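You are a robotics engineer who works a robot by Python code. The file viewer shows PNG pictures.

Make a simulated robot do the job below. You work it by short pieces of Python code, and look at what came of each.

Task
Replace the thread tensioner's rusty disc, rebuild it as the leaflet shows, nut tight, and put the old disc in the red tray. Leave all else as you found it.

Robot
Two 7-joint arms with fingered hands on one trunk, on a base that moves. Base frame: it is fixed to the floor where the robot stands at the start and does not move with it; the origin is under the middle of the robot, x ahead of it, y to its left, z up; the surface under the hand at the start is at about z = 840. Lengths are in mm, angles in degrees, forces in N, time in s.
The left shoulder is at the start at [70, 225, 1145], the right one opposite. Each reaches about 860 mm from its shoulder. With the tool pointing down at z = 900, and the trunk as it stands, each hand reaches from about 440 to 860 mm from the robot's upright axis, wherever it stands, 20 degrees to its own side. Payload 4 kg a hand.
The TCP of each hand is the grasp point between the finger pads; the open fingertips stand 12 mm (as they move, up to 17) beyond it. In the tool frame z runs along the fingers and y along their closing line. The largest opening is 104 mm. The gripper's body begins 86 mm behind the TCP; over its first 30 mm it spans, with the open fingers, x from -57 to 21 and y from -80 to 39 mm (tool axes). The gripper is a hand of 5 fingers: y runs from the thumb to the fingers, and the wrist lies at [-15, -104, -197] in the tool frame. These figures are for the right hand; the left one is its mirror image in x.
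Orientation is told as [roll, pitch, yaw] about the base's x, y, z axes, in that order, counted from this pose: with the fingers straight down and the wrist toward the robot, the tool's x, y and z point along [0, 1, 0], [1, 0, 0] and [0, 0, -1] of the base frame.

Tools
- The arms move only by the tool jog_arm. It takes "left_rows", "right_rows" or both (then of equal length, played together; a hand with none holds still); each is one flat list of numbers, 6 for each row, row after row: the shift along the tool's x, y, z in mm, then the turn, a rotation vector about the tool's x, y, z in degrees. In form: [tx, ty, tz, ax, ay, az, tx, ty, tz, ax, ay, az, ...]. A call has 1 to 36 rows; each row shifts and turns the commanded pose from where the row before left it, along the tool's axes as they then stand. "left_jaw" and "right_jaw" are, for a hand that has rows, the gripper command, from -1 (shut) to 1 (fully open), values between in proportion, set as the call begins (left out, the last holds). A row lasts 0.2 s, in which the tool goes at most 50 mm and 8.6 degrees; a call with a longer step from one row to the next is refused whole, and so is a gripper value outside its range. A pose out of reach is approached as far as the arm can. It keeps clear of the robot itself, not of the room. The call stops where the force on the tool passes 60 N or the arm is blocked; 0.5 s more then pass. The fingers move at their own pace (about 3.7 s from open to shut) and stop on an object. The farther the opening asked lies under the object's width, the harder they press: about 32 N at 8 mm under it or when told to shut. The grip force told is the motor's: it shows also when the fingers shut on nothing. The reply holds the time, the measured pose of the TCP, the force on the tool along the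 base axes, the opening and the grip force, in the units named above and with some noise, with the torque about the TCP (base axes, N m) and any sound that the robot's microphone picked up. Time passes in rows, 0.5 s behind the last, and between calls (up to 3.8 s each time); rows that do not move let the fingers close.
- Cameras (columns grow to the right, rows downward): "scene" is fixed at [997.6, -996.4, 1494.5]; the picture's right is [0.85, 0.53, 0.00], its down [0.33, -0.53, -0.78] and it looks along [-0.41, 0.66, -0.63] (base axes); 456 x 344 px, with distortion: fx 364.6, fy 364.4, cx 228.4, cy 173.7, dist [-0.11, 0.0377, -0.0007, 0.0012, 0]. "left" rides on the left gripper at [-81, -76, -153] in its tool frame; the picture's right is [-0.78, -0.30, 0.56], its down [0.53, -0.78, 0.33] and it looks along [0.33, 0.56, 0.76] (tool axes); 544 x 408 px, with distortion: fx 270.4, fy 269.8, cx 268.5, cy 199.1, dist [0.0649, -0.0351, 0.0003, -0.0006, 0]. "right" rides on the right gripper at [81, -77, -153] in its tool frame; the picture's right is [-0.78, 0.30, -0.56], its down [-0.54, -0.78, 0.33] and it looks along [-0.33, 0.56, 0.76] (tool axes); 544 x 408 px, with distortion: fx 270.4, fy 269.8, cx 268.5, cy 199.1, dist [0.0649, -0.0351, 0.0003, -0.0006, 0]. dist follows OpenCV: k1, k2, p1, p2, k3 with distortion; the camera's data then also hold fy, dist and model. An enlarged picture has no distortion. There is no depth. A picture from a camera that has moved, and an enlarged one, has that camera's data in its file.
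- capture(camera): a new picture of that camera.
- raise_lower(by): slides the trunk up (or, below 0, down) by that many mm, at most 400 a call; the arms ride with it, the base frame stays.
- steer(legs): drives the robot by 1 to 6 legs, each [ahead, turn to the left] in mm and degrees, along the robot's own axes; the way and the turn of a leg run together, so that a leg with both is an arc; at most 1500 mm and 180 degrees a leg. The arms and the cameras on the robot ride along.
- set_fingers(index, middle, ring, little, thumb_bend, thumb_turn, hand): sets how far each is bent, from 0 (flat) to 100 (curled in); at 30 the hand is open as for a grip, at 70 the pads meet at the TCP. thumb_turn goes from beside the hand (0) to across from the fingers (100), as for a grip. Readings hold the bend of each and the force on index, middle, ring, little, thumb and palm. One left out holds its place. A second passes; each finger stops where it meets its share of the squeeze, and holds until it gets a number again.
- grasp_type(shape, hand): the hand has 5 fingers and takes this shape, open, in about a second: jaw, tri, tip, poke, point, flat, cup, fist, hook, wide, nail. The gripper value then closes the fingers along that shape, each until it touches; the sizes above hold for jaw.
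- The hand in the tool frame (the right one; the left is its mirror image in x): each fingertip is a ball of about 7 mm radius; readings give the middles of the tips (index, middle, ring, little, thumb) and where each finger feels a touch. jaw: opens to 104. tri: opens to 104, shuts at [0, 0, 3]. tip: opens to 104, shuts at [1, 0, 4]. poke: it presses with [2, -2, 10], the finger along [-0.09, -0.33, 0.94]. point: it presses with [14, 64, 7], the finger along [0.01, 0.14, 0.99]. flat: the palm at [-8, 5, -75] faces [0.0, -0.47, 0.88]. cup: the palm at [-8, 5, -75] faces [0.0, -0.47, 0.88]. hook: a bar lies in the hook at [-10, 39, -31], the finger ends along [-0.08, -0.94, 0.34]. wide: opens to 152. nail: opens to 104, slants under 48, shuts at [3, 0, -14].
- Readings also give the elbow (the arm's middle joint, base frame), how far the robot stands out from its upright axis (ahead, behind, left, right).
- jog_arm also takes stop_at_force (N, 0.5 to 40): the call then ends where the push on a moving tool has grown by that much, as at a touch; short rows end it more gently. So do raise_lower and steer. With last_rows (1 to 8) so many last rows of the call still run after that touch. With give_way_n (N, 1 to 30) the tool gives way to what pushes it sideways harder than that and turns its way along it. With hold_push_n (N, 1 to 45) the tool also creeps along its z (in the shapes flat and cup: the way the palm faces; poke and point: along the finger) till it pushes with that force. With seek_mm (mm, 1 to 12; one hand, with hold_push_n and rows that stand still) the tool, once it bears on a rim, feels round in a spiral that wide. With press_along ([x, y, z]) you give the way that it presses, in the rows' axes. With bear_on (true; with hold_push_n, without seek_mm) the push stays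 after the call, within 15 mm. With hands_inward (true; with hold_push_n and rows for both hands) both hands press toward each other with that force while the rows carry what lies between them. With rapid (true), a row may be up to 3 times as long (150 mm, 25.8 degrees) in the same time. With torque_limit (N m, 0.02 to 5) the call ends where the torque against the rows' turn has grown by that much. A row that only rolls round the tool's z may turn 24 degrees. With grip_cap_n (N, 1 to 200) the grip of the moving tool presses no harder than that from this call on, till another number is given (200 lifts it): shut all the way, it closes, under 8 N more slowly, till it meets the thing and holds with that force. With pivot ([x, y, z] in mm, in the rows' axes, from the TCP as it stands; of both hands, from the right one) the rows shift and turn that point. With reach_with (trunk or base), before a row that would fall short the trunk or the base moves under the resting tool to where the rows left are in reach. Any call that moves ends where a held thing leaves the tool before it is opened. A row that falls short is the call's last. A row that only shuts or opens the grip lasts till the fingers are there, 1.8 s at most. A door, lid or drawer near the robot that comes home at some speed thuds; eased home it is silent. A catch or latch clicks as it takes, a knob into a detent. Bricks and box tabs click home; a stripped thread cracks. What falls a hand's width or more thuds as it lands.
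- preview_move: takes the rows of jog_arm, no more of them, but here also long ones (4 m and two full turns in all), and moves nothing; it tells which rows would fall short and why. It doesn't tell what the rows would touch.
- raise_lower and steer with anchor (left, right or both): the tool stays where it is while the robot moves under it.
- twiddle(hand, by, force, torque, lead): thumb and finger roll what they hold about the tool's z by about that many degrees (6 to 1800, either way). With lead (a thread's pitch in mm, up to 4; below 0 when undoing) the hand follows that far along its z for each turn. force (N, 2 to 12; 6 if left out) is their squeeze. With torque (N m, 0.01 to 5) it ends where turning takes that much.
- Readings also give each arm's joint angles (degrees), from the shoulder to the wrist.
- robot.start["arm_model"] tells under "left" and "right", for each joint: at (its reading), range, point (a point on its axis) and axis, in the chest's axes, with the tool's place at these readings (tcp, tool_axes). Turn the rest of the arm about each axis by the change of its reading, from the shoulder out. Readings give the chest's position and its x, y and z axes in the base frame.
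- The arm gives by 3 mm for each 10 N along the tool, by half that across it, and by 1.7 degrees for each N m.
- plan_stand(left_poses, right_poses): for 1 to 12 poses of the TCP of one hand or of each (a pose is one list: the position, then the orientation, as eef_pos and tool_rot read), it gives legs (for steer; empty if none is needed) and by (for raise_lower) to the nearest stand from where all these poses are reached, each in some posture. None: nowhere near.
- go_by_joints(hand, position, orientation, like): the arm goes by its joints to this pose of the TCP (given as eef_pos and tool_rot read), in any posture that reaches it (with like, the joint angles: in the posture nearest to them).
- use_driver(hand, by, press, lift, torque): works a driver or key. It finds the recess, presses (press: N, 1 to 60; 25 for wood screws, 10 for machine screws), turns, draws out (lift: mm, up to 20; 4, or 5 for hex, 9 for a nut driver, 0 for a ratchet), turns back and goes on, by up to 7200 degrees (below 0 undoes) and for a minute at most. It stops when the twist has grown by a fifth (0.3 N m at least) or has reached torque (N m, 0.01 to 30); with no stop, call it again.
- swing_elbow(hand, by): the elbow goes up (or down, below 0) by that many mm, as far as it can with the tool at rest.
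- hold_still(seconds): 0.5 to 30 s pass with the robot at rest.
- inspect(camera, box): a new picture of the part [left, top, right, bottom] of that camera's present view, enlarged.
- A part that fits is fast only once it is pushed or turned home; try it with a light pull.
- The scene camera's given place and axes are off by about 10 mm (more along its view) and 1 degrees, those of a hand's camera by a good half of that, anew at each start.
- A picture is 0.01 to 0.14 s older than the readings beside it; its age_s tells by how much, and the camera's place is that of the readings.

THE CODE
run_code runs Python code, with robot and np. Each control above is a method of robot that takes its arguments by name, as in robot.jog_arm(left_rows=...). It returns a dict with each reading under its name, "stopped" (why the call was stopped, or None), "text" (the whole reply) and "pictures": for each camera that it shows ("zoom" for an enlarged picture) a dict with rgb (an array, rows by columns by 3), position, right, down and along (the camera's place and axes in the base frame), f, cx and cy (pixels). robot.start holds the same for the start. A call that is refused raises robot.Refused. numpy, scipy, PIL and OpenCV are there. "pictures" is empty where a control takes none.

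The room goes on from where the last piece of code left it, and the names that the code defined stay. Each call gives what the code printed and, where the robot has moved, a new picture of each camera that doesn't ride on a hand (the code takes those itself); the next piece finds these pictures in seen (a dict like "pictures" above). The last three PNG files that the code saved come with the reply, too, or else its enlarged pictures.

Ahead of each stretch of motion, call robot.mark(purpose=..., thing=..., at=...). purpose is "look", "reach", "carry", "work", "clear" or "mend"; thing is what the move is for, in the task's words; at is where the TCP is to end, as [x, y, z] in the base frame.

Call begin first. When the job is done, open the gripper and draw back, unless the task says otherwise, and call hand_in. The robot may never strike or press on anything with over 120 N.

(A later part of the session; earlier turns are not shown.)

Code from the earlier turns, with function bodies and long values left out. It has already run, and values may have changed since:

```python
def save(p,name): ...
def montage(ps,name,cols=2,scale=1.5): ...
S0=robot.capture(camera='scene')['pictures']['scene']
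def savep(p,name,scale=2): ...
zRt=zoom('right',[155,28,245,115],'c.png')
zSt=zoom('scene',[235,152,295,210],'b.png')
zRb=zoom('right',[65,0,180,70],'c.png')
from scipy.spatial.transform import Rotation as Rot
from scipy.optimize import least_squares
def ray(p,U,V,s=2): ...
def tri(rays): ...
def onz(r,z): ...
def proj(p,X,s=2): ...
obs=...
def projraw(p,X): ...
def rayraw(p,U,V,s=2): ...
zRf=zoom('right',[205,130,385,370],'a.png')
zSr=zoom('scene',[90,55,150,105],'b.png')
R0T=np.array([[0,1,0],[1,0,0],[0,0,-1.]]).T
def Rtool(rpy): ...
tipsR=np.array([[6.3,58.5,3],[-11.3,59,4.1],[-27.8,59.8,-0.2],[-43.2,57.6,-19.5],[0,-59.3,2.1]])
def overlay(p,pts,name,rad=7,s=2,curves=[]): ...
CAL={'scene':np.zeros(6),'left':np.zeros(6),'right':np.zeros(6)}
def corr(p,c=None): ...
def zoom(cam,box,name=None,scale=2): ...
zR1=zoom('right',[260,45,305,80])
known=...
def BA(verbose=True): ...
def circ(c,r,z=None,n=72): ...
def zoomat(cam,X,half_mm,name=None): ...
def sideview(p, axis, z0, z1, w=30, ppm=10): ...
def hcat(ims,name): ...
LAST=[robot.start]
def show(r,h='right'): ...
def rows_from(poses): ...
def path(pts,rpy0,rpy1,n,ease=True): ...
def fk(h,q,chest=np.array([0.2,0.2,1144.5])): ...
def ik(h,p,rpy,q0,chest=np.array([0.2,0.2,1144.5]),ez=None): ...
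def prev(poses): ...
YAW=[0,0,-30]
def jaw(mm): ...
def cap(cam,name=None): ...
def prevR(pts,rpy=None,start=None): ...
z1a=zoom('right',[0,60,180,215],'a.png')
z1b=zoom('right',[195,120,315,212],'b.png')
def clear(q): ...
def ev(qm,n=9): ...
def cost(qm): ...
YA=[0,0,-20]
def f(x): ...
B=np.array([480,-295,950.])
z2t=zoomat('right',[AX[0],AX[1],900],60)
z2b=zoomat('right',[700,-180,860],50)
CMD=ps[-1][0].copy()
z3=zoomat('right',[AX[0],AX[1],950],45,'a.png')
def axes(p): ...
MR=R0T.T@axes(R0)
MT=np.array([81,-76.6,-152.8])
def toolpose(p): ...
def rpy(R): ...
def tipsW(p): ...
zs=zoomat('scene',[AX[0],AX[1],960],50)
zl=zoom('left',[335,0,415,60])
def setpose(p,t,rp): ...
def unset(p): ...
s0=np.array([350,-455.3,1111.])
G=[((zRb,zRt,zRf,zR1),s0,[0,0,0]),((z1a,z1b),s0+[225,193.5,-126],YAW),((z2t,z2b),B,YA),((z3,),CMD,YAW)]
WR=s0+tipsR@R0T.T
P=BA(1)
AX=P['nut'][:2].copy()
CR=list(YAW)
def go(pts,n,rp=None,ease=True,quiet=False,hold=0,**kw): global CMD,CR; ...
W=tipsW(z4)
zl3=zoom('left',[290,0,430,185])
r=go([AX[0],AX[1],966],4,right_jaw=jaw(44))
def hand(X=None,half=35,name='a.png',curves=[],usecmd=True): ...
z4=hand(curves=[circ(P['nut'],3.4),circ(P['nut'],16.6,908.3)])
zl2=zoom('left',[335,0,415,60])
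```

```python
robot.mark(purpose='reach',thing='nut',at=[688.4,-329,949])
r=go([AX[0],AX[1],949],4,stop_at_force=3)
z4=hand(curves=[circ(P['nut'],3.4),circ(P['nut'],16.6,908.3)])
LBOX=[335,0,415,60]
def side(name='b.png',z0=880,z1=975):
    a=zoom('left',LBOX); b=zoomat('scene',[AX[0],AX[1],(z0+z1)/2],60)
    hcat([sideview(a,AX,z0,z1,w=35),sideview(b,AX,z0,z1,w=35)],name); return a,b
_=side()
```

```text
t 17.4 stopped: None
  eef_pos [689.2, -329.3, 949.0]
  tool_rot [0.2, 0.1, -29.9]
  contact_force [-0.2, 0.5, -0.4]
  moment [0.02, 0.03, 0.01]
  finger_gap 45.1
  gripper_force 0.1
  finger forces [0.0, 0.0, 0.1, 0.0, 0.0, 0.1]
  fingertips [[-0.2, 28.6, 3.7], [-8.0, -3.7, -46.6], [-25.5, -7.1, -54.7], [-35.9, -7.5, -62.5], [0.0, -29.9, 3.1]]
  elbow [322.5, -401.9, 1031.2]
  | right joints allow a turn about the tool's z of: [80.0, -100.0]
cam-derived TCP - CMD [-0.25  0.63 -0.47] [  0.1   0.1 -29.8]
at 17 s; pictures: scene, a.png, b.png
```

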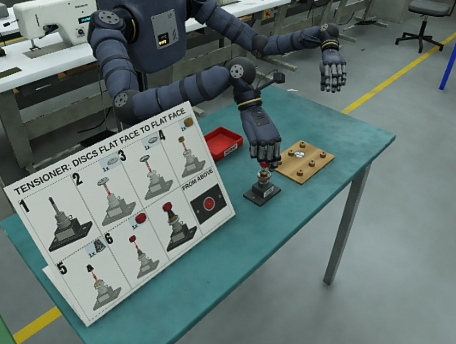

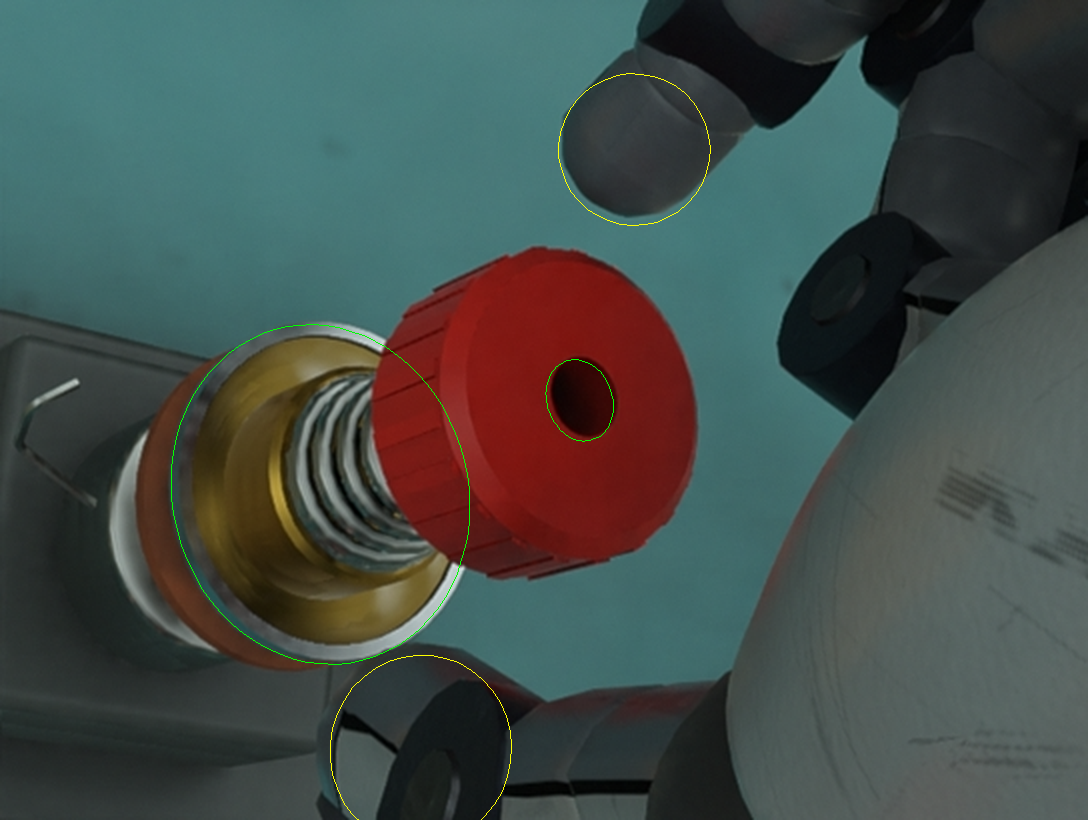

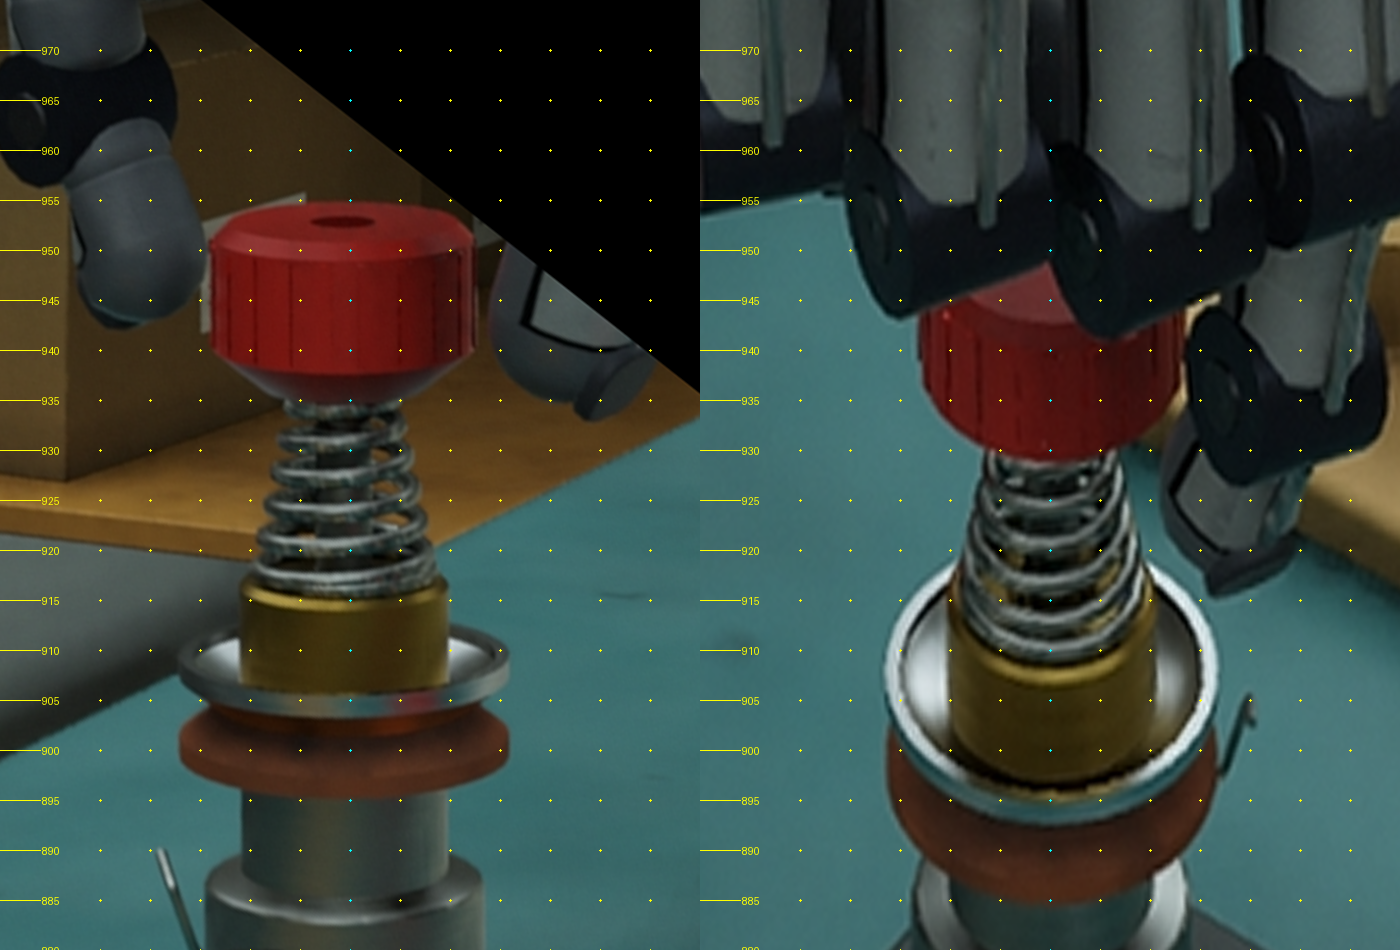

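```python
ZL_tight=_[0]
robot.mark(purpose='work',thing='nut',at=[688.4,-329,953])
r=robot.twiddle(hand='right',by=-1800,force=7,lead=-1.0); show(r)
z5=hand(usecmd=False,curves=[circ(P['nut'],3.4),circ(P['nut'],16.6,908.3)]); _=side()
```

```text
t 88.5 stopped: None
  eef_pos [681.3, -327.1, 951.1]
  tool_rot [2.3, -1.8, 53.5]
  contact_force [-0.1, 0.4, 0.0]
  moment [0.0, -0.01, -0.04]
  finger_gap 30.1
  gripper_force 0.1
  finger forces [0.2, 0.0, 0.0, 0.1, 0.0, 0.1]
  fingertips [[0.3, 22.0, 4.2], [-8.8, -3.9, -49.5], [-25.5, -5.9, -58.2], [-35.5, -8.3, -64.7], [1.1, -22.4, 4.0]]
  elbow [341.2, -385.9, 1045.2]
  | right_mean force: [-0.68, -0.09, -0.02]
  | the right forearm leant on something, up to 26 N
  | fingers rolled: -382.0
  | strokes: 7
cam-derived TCP - CMD [-9.73  2.48  2.1 ] [ 2.13 -1.74 53.59]
at 89 s; pictures: scene, a.png, b.png
```

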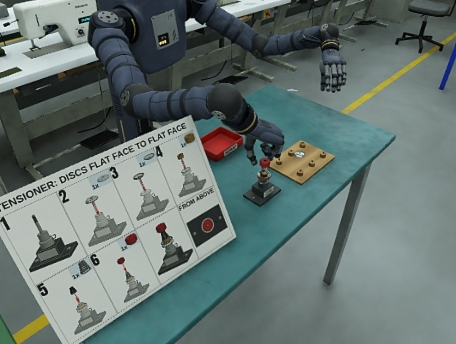

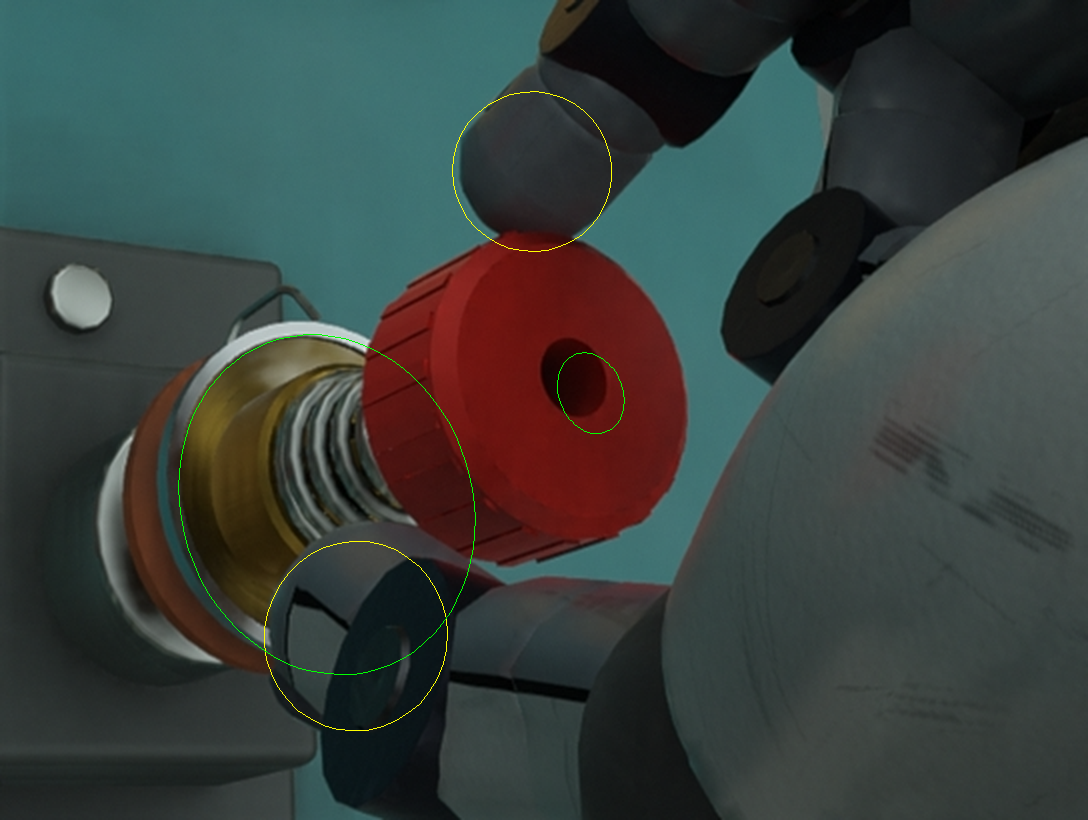

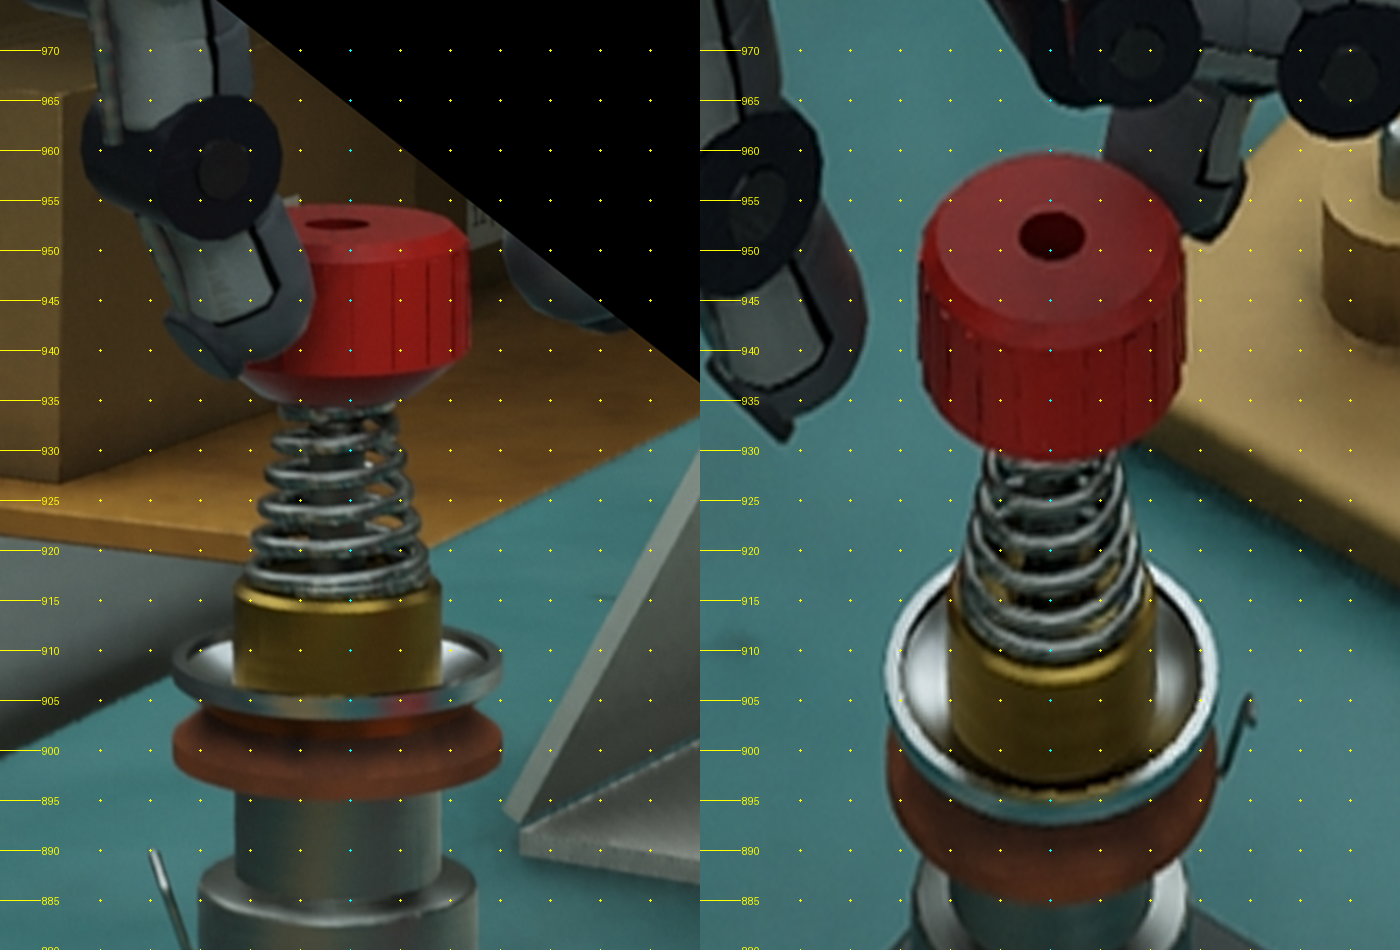

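```python
print(LAST[0]['text'])
S1=cap('scene','a.png'); R3=cap('right','b.png'); L3=cap('left','c.png')
```

```text
time_s: 88.5
left_eef_pos: [680.5, 150.2, 950.8]
left_tool_rot: [-0.1, -24.9, -61.9]
left_contact_force: [0.2, -0.3, 0.1]
left_mean force: [-0.24, 0.26, 0.12]
left_moment: [0.0, 0.0, 0.0]
left_finger_gap: 103.4
left_gripper_force: 0.1
left_shape: jaw
left_bend: [30.0, 30.0, 30.0, 30.0, 30.0, 97.0]
left_finger forces: [0.0, 0.1, 0.0, 0.0, 0.1, 0.0]
left_fingertips: [[-6.8, 58.0, 3.5], [11.1, 59.2, 4.3], [28.5, 60.7, -0.1], [43.6, 57.8, -20.1], [0.3, -59.0, 2.3]]
left_joint angles: [52.0, 23.0, -18.8, 69.1, 79.4, -73.8, -49.0]
left_elbow: [323.3, 348.3, 969.0]
right_eef_pos: [681.3, -327.1, 951.1]
right_tool_rot: [2.3, -1.8, 53.5]
right_contact_force: [-0.1, 0.4, 0.0]
right_mean force: [-0.68, -0.09, -0.02]
right_moment: [0.0, -0.01, -0.04]
right_finger_gap: 30.1
right_gripper_force: 0.1
right_shape: tip
right_bend: [58.0, 95.0, 97.0, 98.0, 59.0, 100.0]
right_finger forces: [0.2, 0.0, 0.0, 0.1, 0.0, 0.1]
right_fingertips: [[0.3, 22.0, 4.2], [-8.8, -3.9, -49.5], [-25.5, -5.9, -58.2], [-35.5, -8.3, -64.7], [1.1, -22.4, 4.0]]
right_joint angles: [66.6, 30.7, -21.2, 49.2, 67.9, -91.0, -51.9]
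right_elbow: [341.2, -385.9, 1045.2]
the right forearm leant on something, up to 26 N
trunk travel left (down, up): [-638.0, 302.0]
robot x, y, heading: [-1.2, -3.1, 0.2]
stands out: [749.0, 270.0, 418.0, 484.0]
chest position: [-0.3, -0.5, 1141.7]
chest axes: [[1.0, 0.0, -0.0002], [0.0, 1.0, 0.0], [0.0002, 0.0, 1.0]]
fingers rolled: -382.0
strokes: 7
at 89 s; pictures: a.png, b.png, c.png
```

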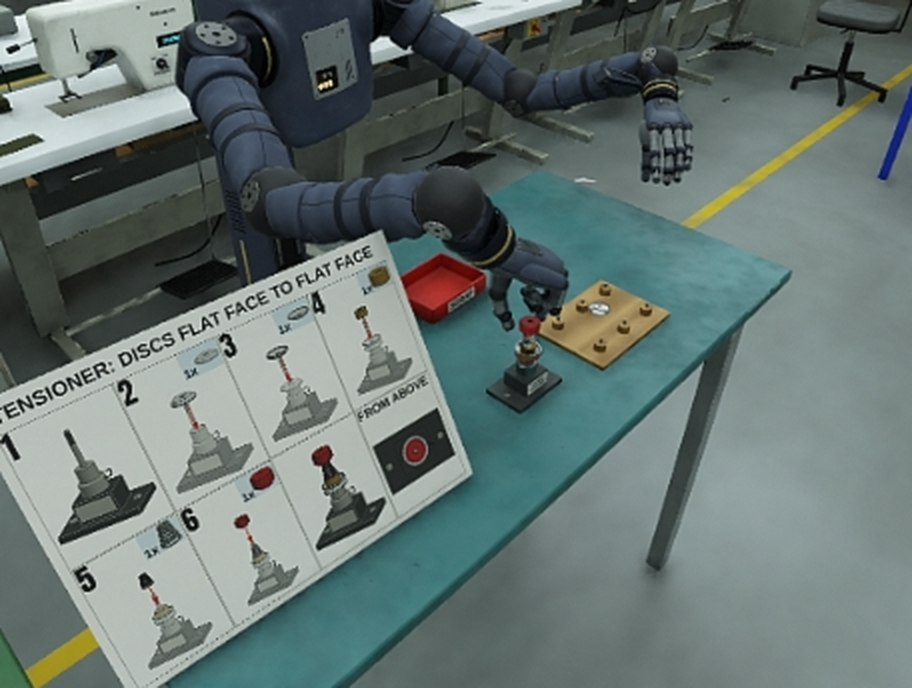

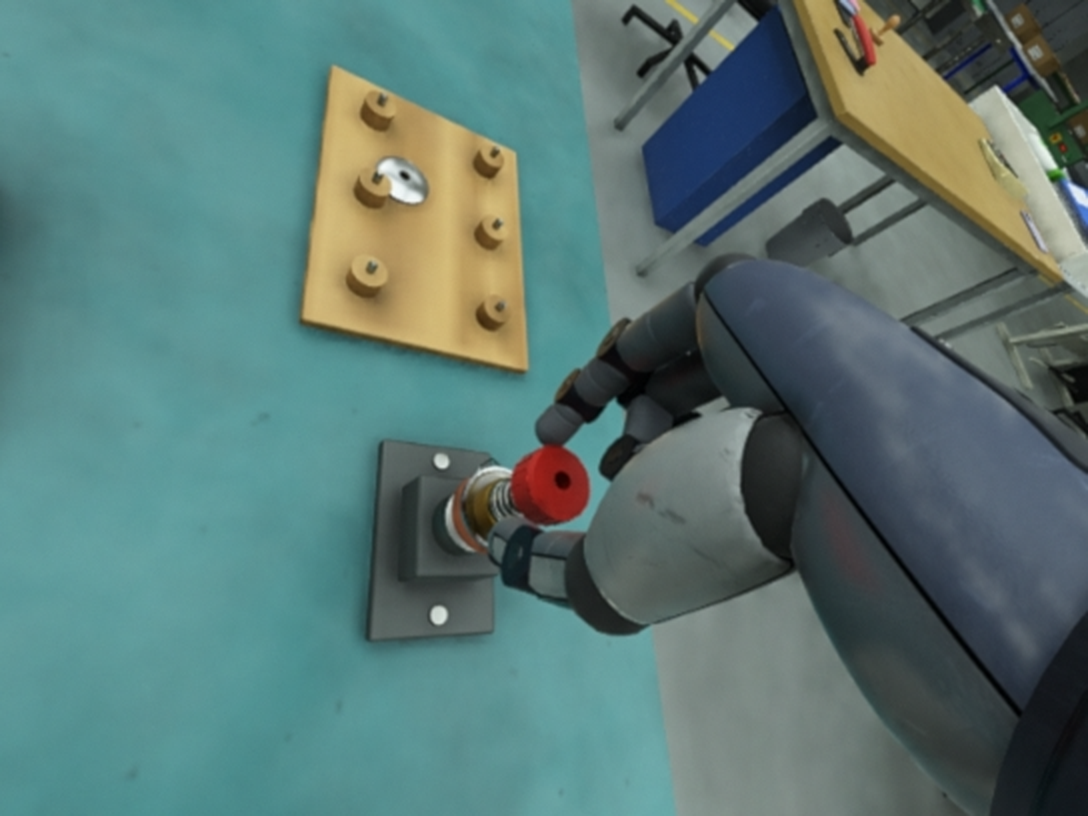

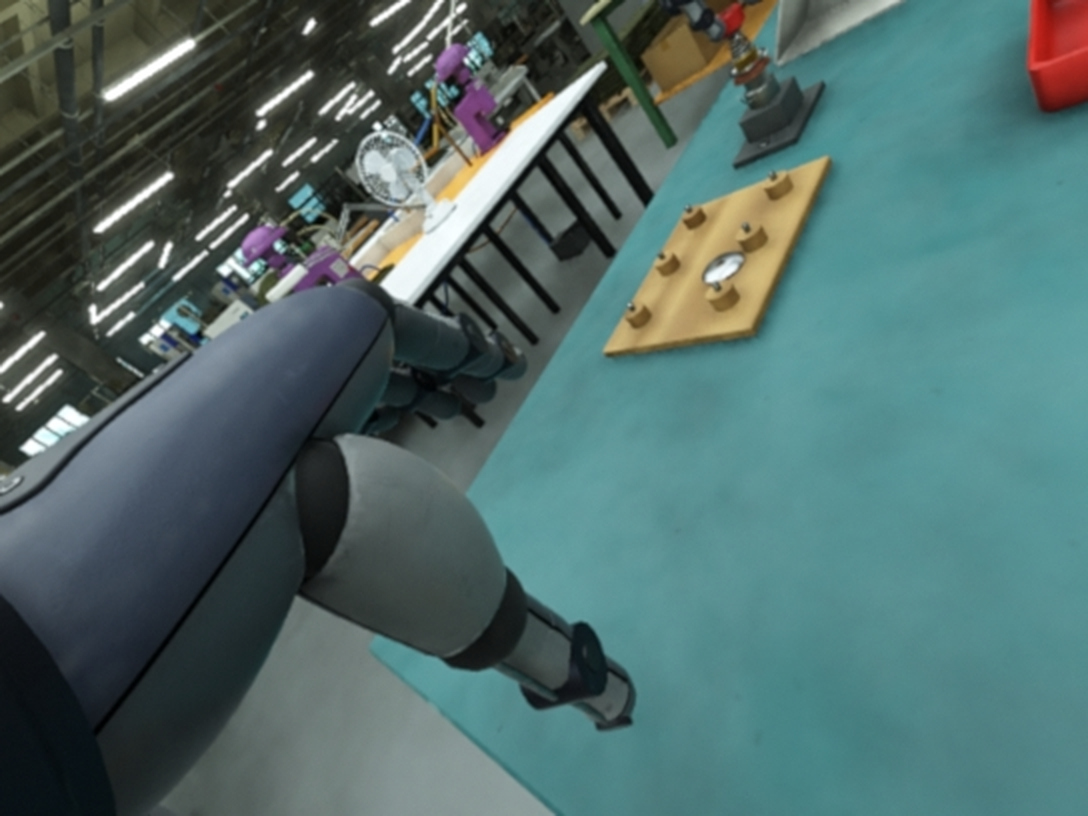

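```python
S0['cam']='scene'; Sc=corr(S0)
def sz(U,V,z): return onz(rayraw(Sc,U,V),z)
print('before top L',sz(378,202,1105),'bot L',sz(470,430,840),'bot R',sz(175,652,840),'top R',sz(7,373,1105))
print('now top L',sz(381,230,1105),'bot L',sz(472,474,840),'bot edge',sz(163,687,840),'top edge',sz(0,397,1105))
print('table corners',sz(792,272,839),sz(543,170,839),'far edge',sz(343,687,839),'right edge',sz(172,687,839),sz(0,443,839))
zz=zoom('scene',[0,100,260,344],'a.png')
zn=zoomat('scene',[AX[0],AX[1],935],30); 
hcat([sideview(zSt,AX,910,965,w=20,ppm=15),sideview(zn,AX,910,965,w=20,ppm=15)],'b.png')
```

```text
before top L [ 522.07 -406.48 1105.  ] bot L [ 666.32 -435.95  840.  ] bot R [ 579.38 -846.    840.  ] top R [ 431.36 -815.23 1105.  ]
now top L [ 563.09 -456.65 1105.  ] bot L [ 705.6  -497.54  840.  ] bot edge [ 596.51 -877.02  840.  ] top edge [ 454.34 -836.16 1105.  ]
table corners [941.45 170.95 839.  ] [409.48 295.37 839.  ] far edge [ 736.97 -784.72  839.  ] right edge [ 603.01 -872.1   839.  ] [ 171.03 -775.72  839.  ]
at 89 s; pictures: a.png, b.png
```

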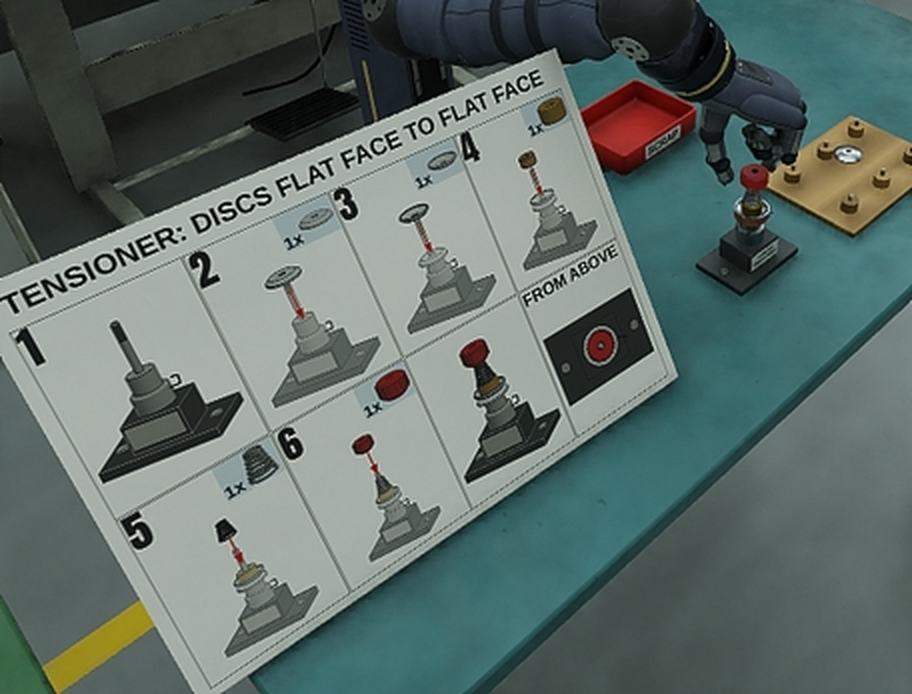

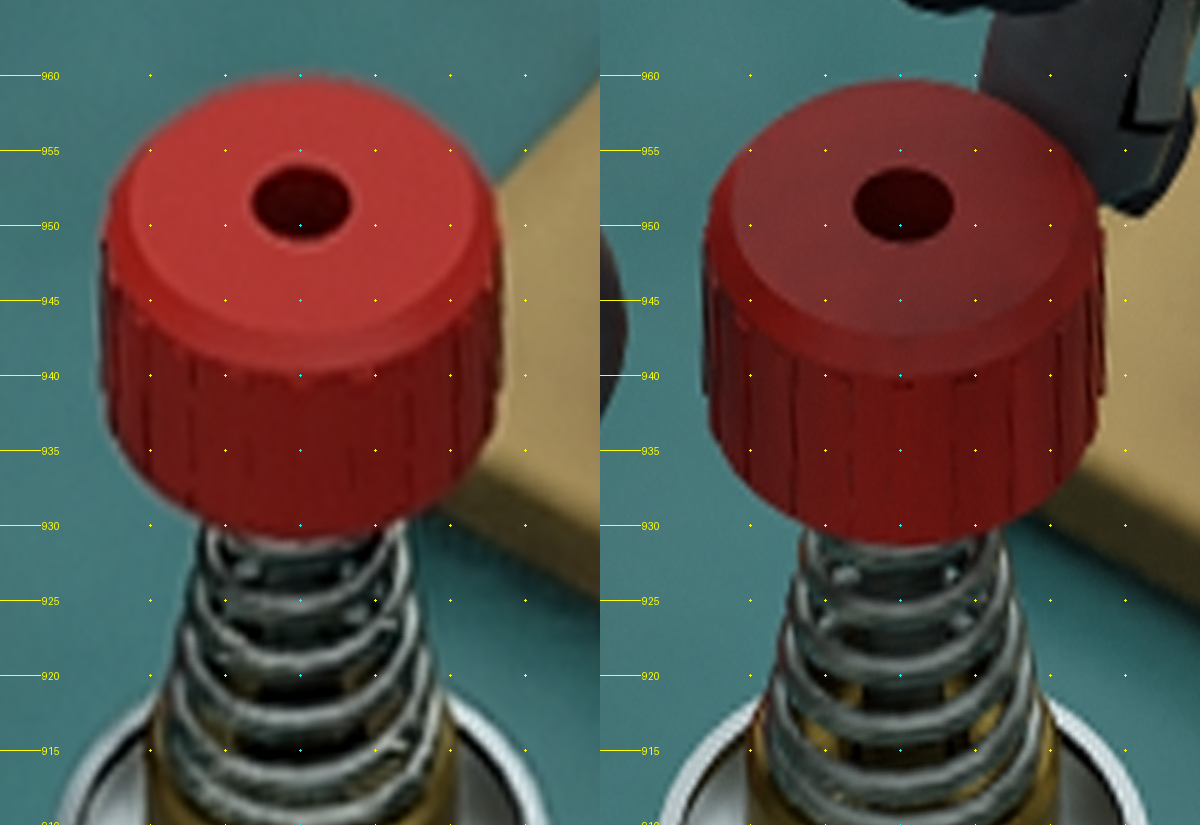

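```python
t5,R5=toolpose(z5)
def fitpose(z,pts,t0,R0_,sp=1.0,sr=.12):
    def f(x):
        q=dict(z); R=Rot.from_rotvec(x[3:],degrees=True).as_matrix()@R0_; q['position']=t0+x[:3]+R@MT; q['right'],q['down'],q['along']=(R@MR).T; q=corr(q)
        return np.r_[np.concatenate([(proj(q,X)-[U,V])/2/z['f']*np.linalg.norm(X-q['position'])/.15 for X,U,V in pts]),x[:3]/sp,x[3:]/sr]
    s=least_squares(f,np.zeros(6)); return t0+s.x[:3],rpy(Rot.from_rotvec(s.x[3:],degrees=True).as_matrix()@R0_),s.cost
t,rp,c=fitpose(z5,[(P['nut'],574,376),(P['scrL'],81,297)],(t5+np.array([681.3,-327.1,951.1]))/2,Rtool([2.2,-1.77,53.55])); print(t,rp,c)
CMD=t; CR=list(rp)
def rollrows(y0,y1,n):
    u=(1-np.cos(np.pi*np.linspace(0,1,n+1)))/2; u=.5*u+.5*np.linspace(0,1,n+1)
    return [float(v) for d in np.diff(u) for v in (0,0,0,0,0,-(y1-y0)*d)]
T=np.array([AX[0],AX[1],949.])
rr=rows_from(path([CMD,T],CR,[0,0,40],4))+rollrows(40,-85,11)
print(robot.preview_move(right_rows=rr)['text'])
robot.mark(purpose='mend',thing='nut',at=T.tolist())
r=robot.jog_arm(right_rows=rr,right_jaw=jaw(44)); show(r); CMD=T.copy(); CR=[0,0,-85]; print(r['chest position'],r['right_joint angles'])
z6=hand(half=45,curves=[circ(P['nut'],3.4),circ(P['nut'],16.6,908.3),circ(P['scrL'],4),circ(P['scrR'],4)]); _=side()
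```

```text
[ 679.73 -328.17  951.26] [ 2.22 -1.69 53.56] 1.4139831769673552
every row is in reach
right fingertips at the last pose, as now bent (base frame): [[691.0, -350.0, 945.0], [679.0, -325.0, 999.0], [663.0, -324.0, 1007.0], [652.0, -323.0, 1013.0], [688.0, -306.0, 946.0]]
t 92.0 stopped: None
  eef_pos [688.3, -329.0, 949.1]
  tool_rot [0.1, -0.1, -85.0]
  contact_force [0.2, 0.0, -0.3]
  moment [0.03, 0.0, 0.0]
  finger_gap 44.3
  gripper_force 0.0
  finger forces [0.0, 0.0, 0.1, 0.0, 0.1, 0.0]
  fingertips [[0.3, 29.1, 3.9], [-9.4, -4.0, -46.8], [-24.0, -6.5, -54.6], [-36.4, -7.9, -62.1], [0.2, -30.0, 3.3]]
  elbow [380.7, -287.0, 1040.5]
  | right joints allow a turn about the tool's z of: [20.0, -150.0]
[-0.4, -0.6, 1141.6] [68.5, 12.2, -27.9, 51.3, -7.3, -113.5, 82.7]
cam-derived TCP - CMD [0.13 1.11 0.58] [ -0.06  -0.07 -84.97]
at 92 s; pictures: scene, a.png, b.png
```

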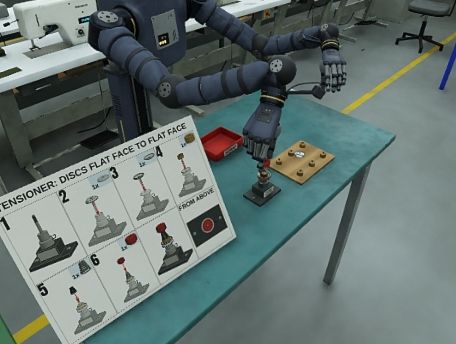

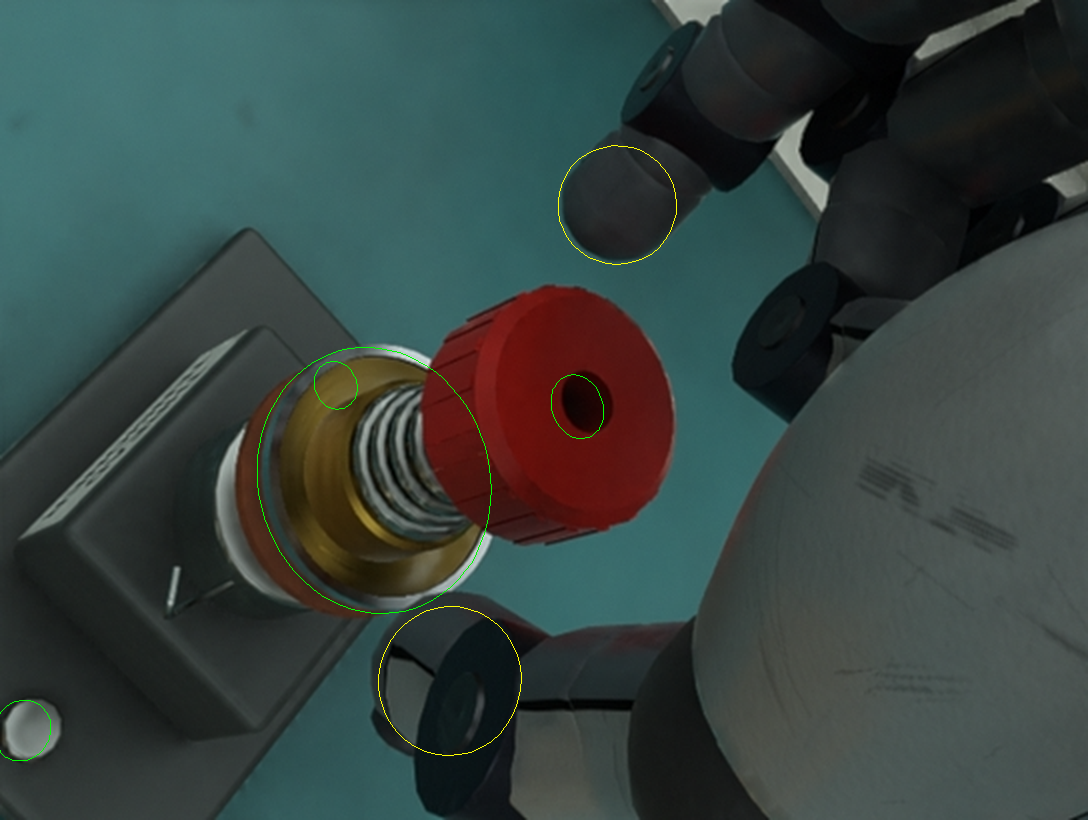

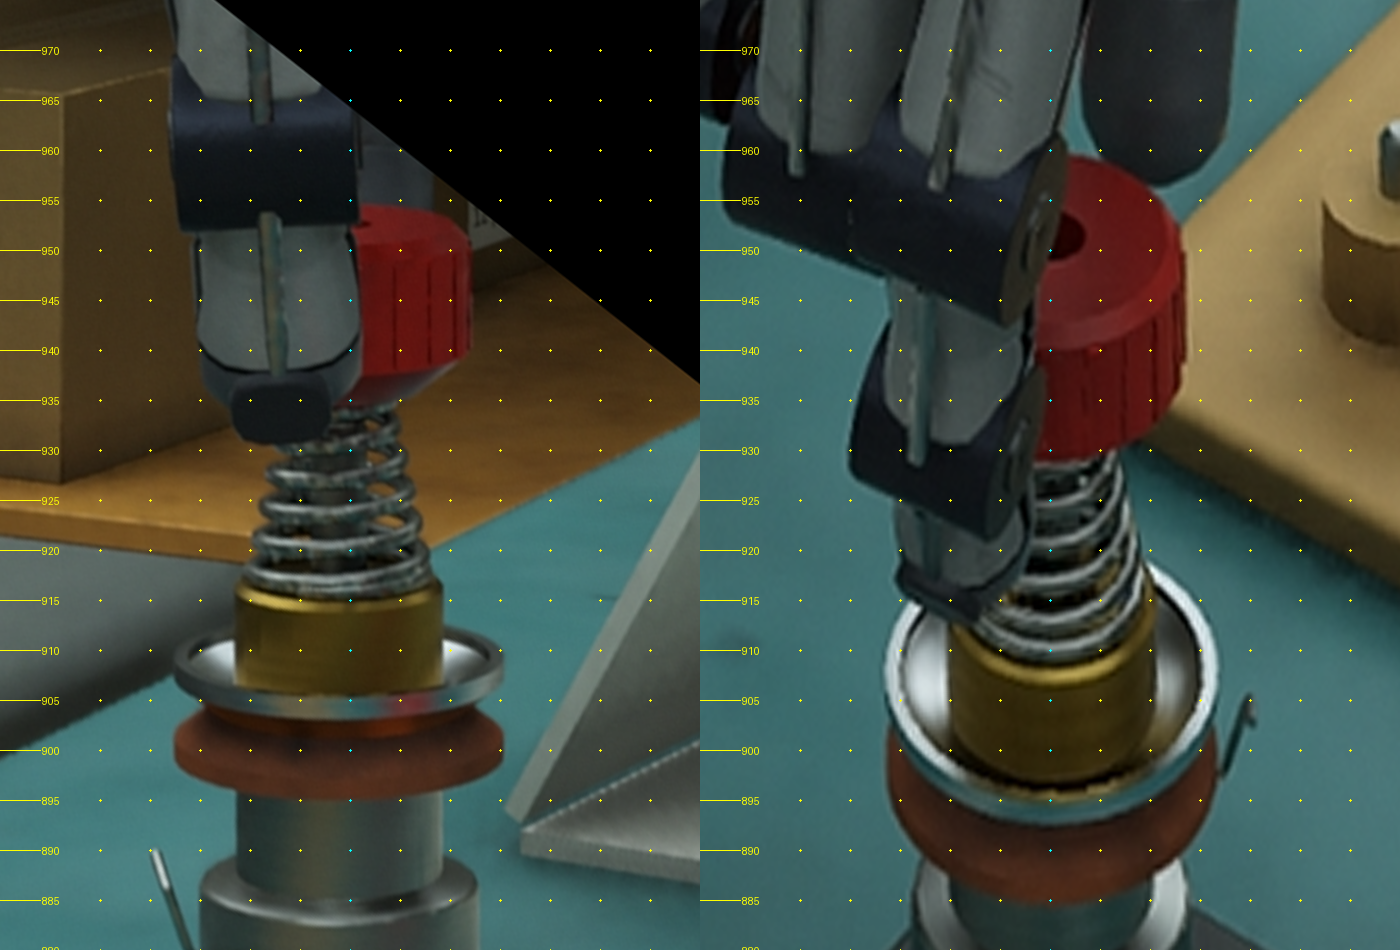

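```python
robot.mark(purpose='work',thing='nut',at=[688.4,-329,949])
Z=[0.]*6
r=robot.jog_arm(right_rows=Z,right_jaw=-1,grip_cap_n=20); show(r)
z7=hand(half=30,name='b.png',curves=[circ(P['nut'],3.4)])
r=robot.jog_arm(right_rows=rollrows(-85,-55,5),torque_limit=0.8); show(r); CR=[0,0,-55]
z8=hand(half=30,name='c.png',curves=[circ(P['nut'],3.4)])
```

```text
t 94.0 stopped: None
  eef_pos [702.2, -320.8, 946.9]
  tool_rot [0.6, 0.0, -84.1]
  contact_force [22.3, 6.2, 0.2]
  moment [0.02, -0.1, 0.1]
  finger_gap 16.3
  gripper_force 19.7
  finger forces [25.3, 0.0, 0.0, 0.1, 0.0, 0.0]
  fingertips [[4.6, 4.5, 0.3], [-7.8, -4.3, -54.0], [-24.7, -6.6, -61.9], [-36.6, -8.2, -68.2], [0.6, -4.9, -0.7]]
  elbow [378.0, -281.3, 1043.2]
  | right_mean force: [2.92, 1.57, -0.02]
  | right_touch: [[-0.5, 4.4, 3.4], -, -, -, -]
  | right joints allow a turn about the tool's z of: [20.0, -150.0]
cam-derived TCP - CMD [12.13  8.47 -2.81] [  0.5    0.08 -84.1 ]
t 95.5 stopped: None
  eef_pos [698.9, -320.2, 949.0]
  tool_rot [0.6, -0.2, -54.0]
  contact_force [25.2, 10.0, -0.2]
  moment [0.08, -0.1, 0.12]
  finger_gap 0.2
  gripper_force 20.1
  finger forces [39.1, 0.0, 0.0, 0.1, 0.0, 0.0]
  fingertips [[1.7, 5.1, 4.4], [-8.4, -3.5, -52.0], [-24.2, -7.2, -59.4], [-36.4, -7.6, -64.6], [5.9, 2.7, -0.2]]
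  elbow [353.5, -333.2, 1009.6]
  | right_touch: [[1.1, 4.2, 4.3], -, -, -, -]
  | right joints allow a turn about the tool's z of: [50.0, -130.0]
cam-derived TCP - CMD [9.67 9.17 0.39] [  0.53  -0.25 -54.11]
at 96 s; pictures: scene, b.png, c.png
```

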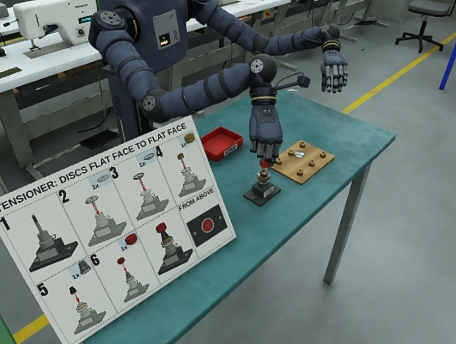

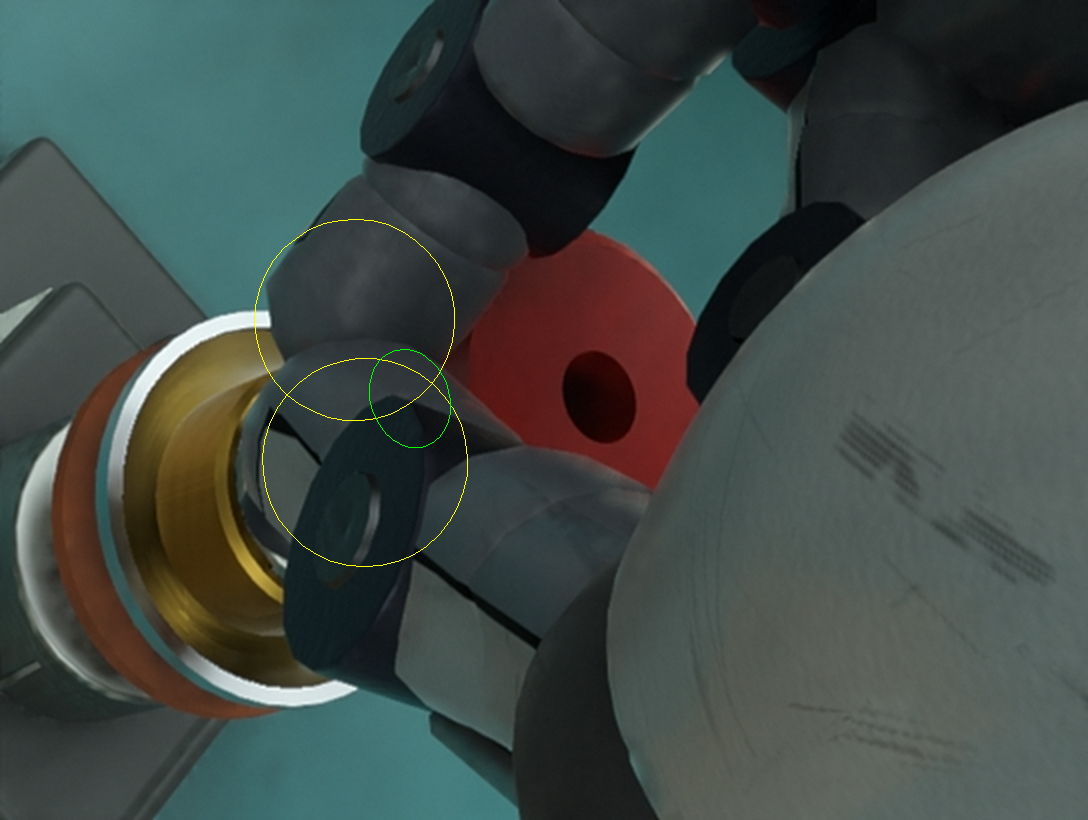

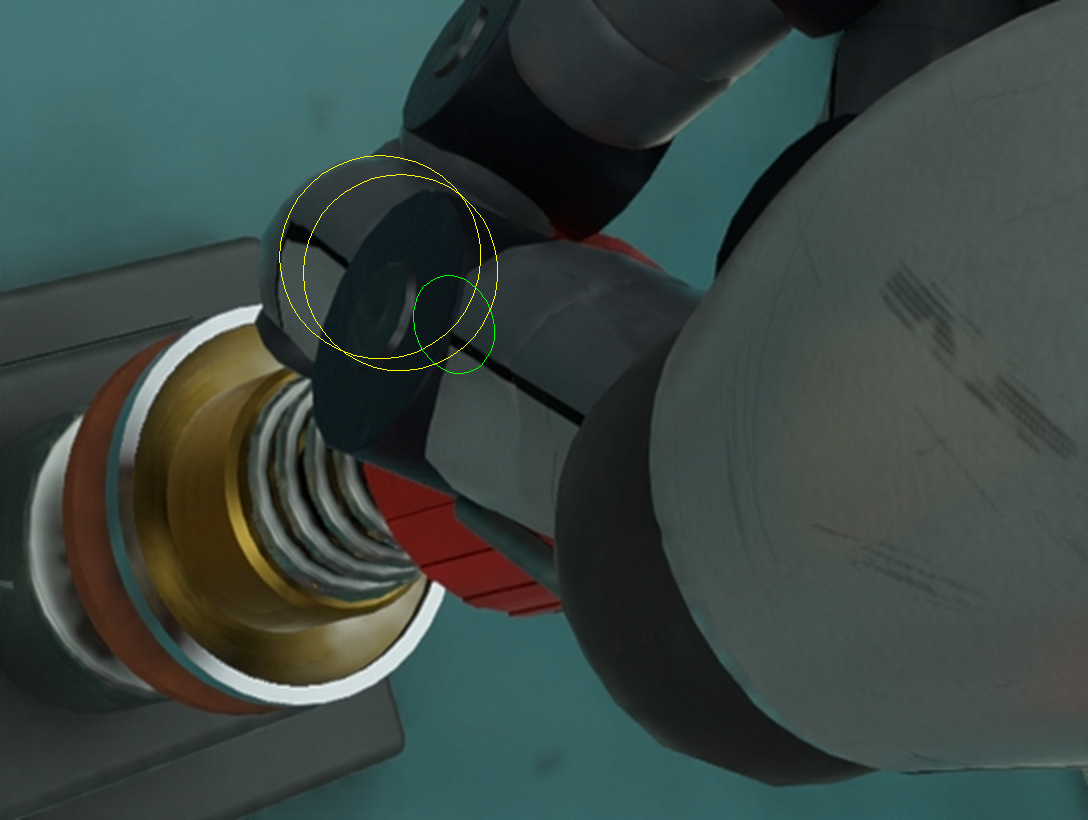

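```python
robot.mark(purpose='mend',thing='nut',at=[688.4,-329,965])
rr=Z*3+rows_from(path([CMD,[AX[0],AX[1],966]],CR,[0,0,-80],6))
r=robot.jog_arm(right_rows=rr,right_jaw=jaw(46)); show(r); CMD=np.array([AX[0],AX[1],966.]); CR=[0,0,-80]
z9=hand(half=35,curves=[circ(P['nut'],3.4),circ(P['nut'],16.6,908.3)]); _=side()
```

```text
t 100.5 stopped: None
  eef_pos [688.9, -328.4, 965.8]
  tool_rot [0.1, 0.1, -80.2]
  contact_force [-0.1, -0.1, 0.0]
  moment [-0.01, -0.01, -0.01]
  finger_gap 72.4
  gripper_force 0.1
  finger forces [0.0, 0.0, 0.0, 0.0, 0.0, 0.1]
  fingertips [[-1.6, 34.6, 6.3], [-8.7, -3.9, -47.2], [-24.8, -7.6, -54.8], [-36.5, -8.0, -62.0], [0.2, -31.5, 2.5]]
  elbow [376.4, -294.0, 1044.8]
  | right joints allow a turn about the tool's z of: [20.0, -150.0]
cam-derived TCP - CMD [ 0.04  1.38 -0.7 ] [ -0.07   0.16 -79.97]
at 102 s; pictures: scene, a.png, b.png
```

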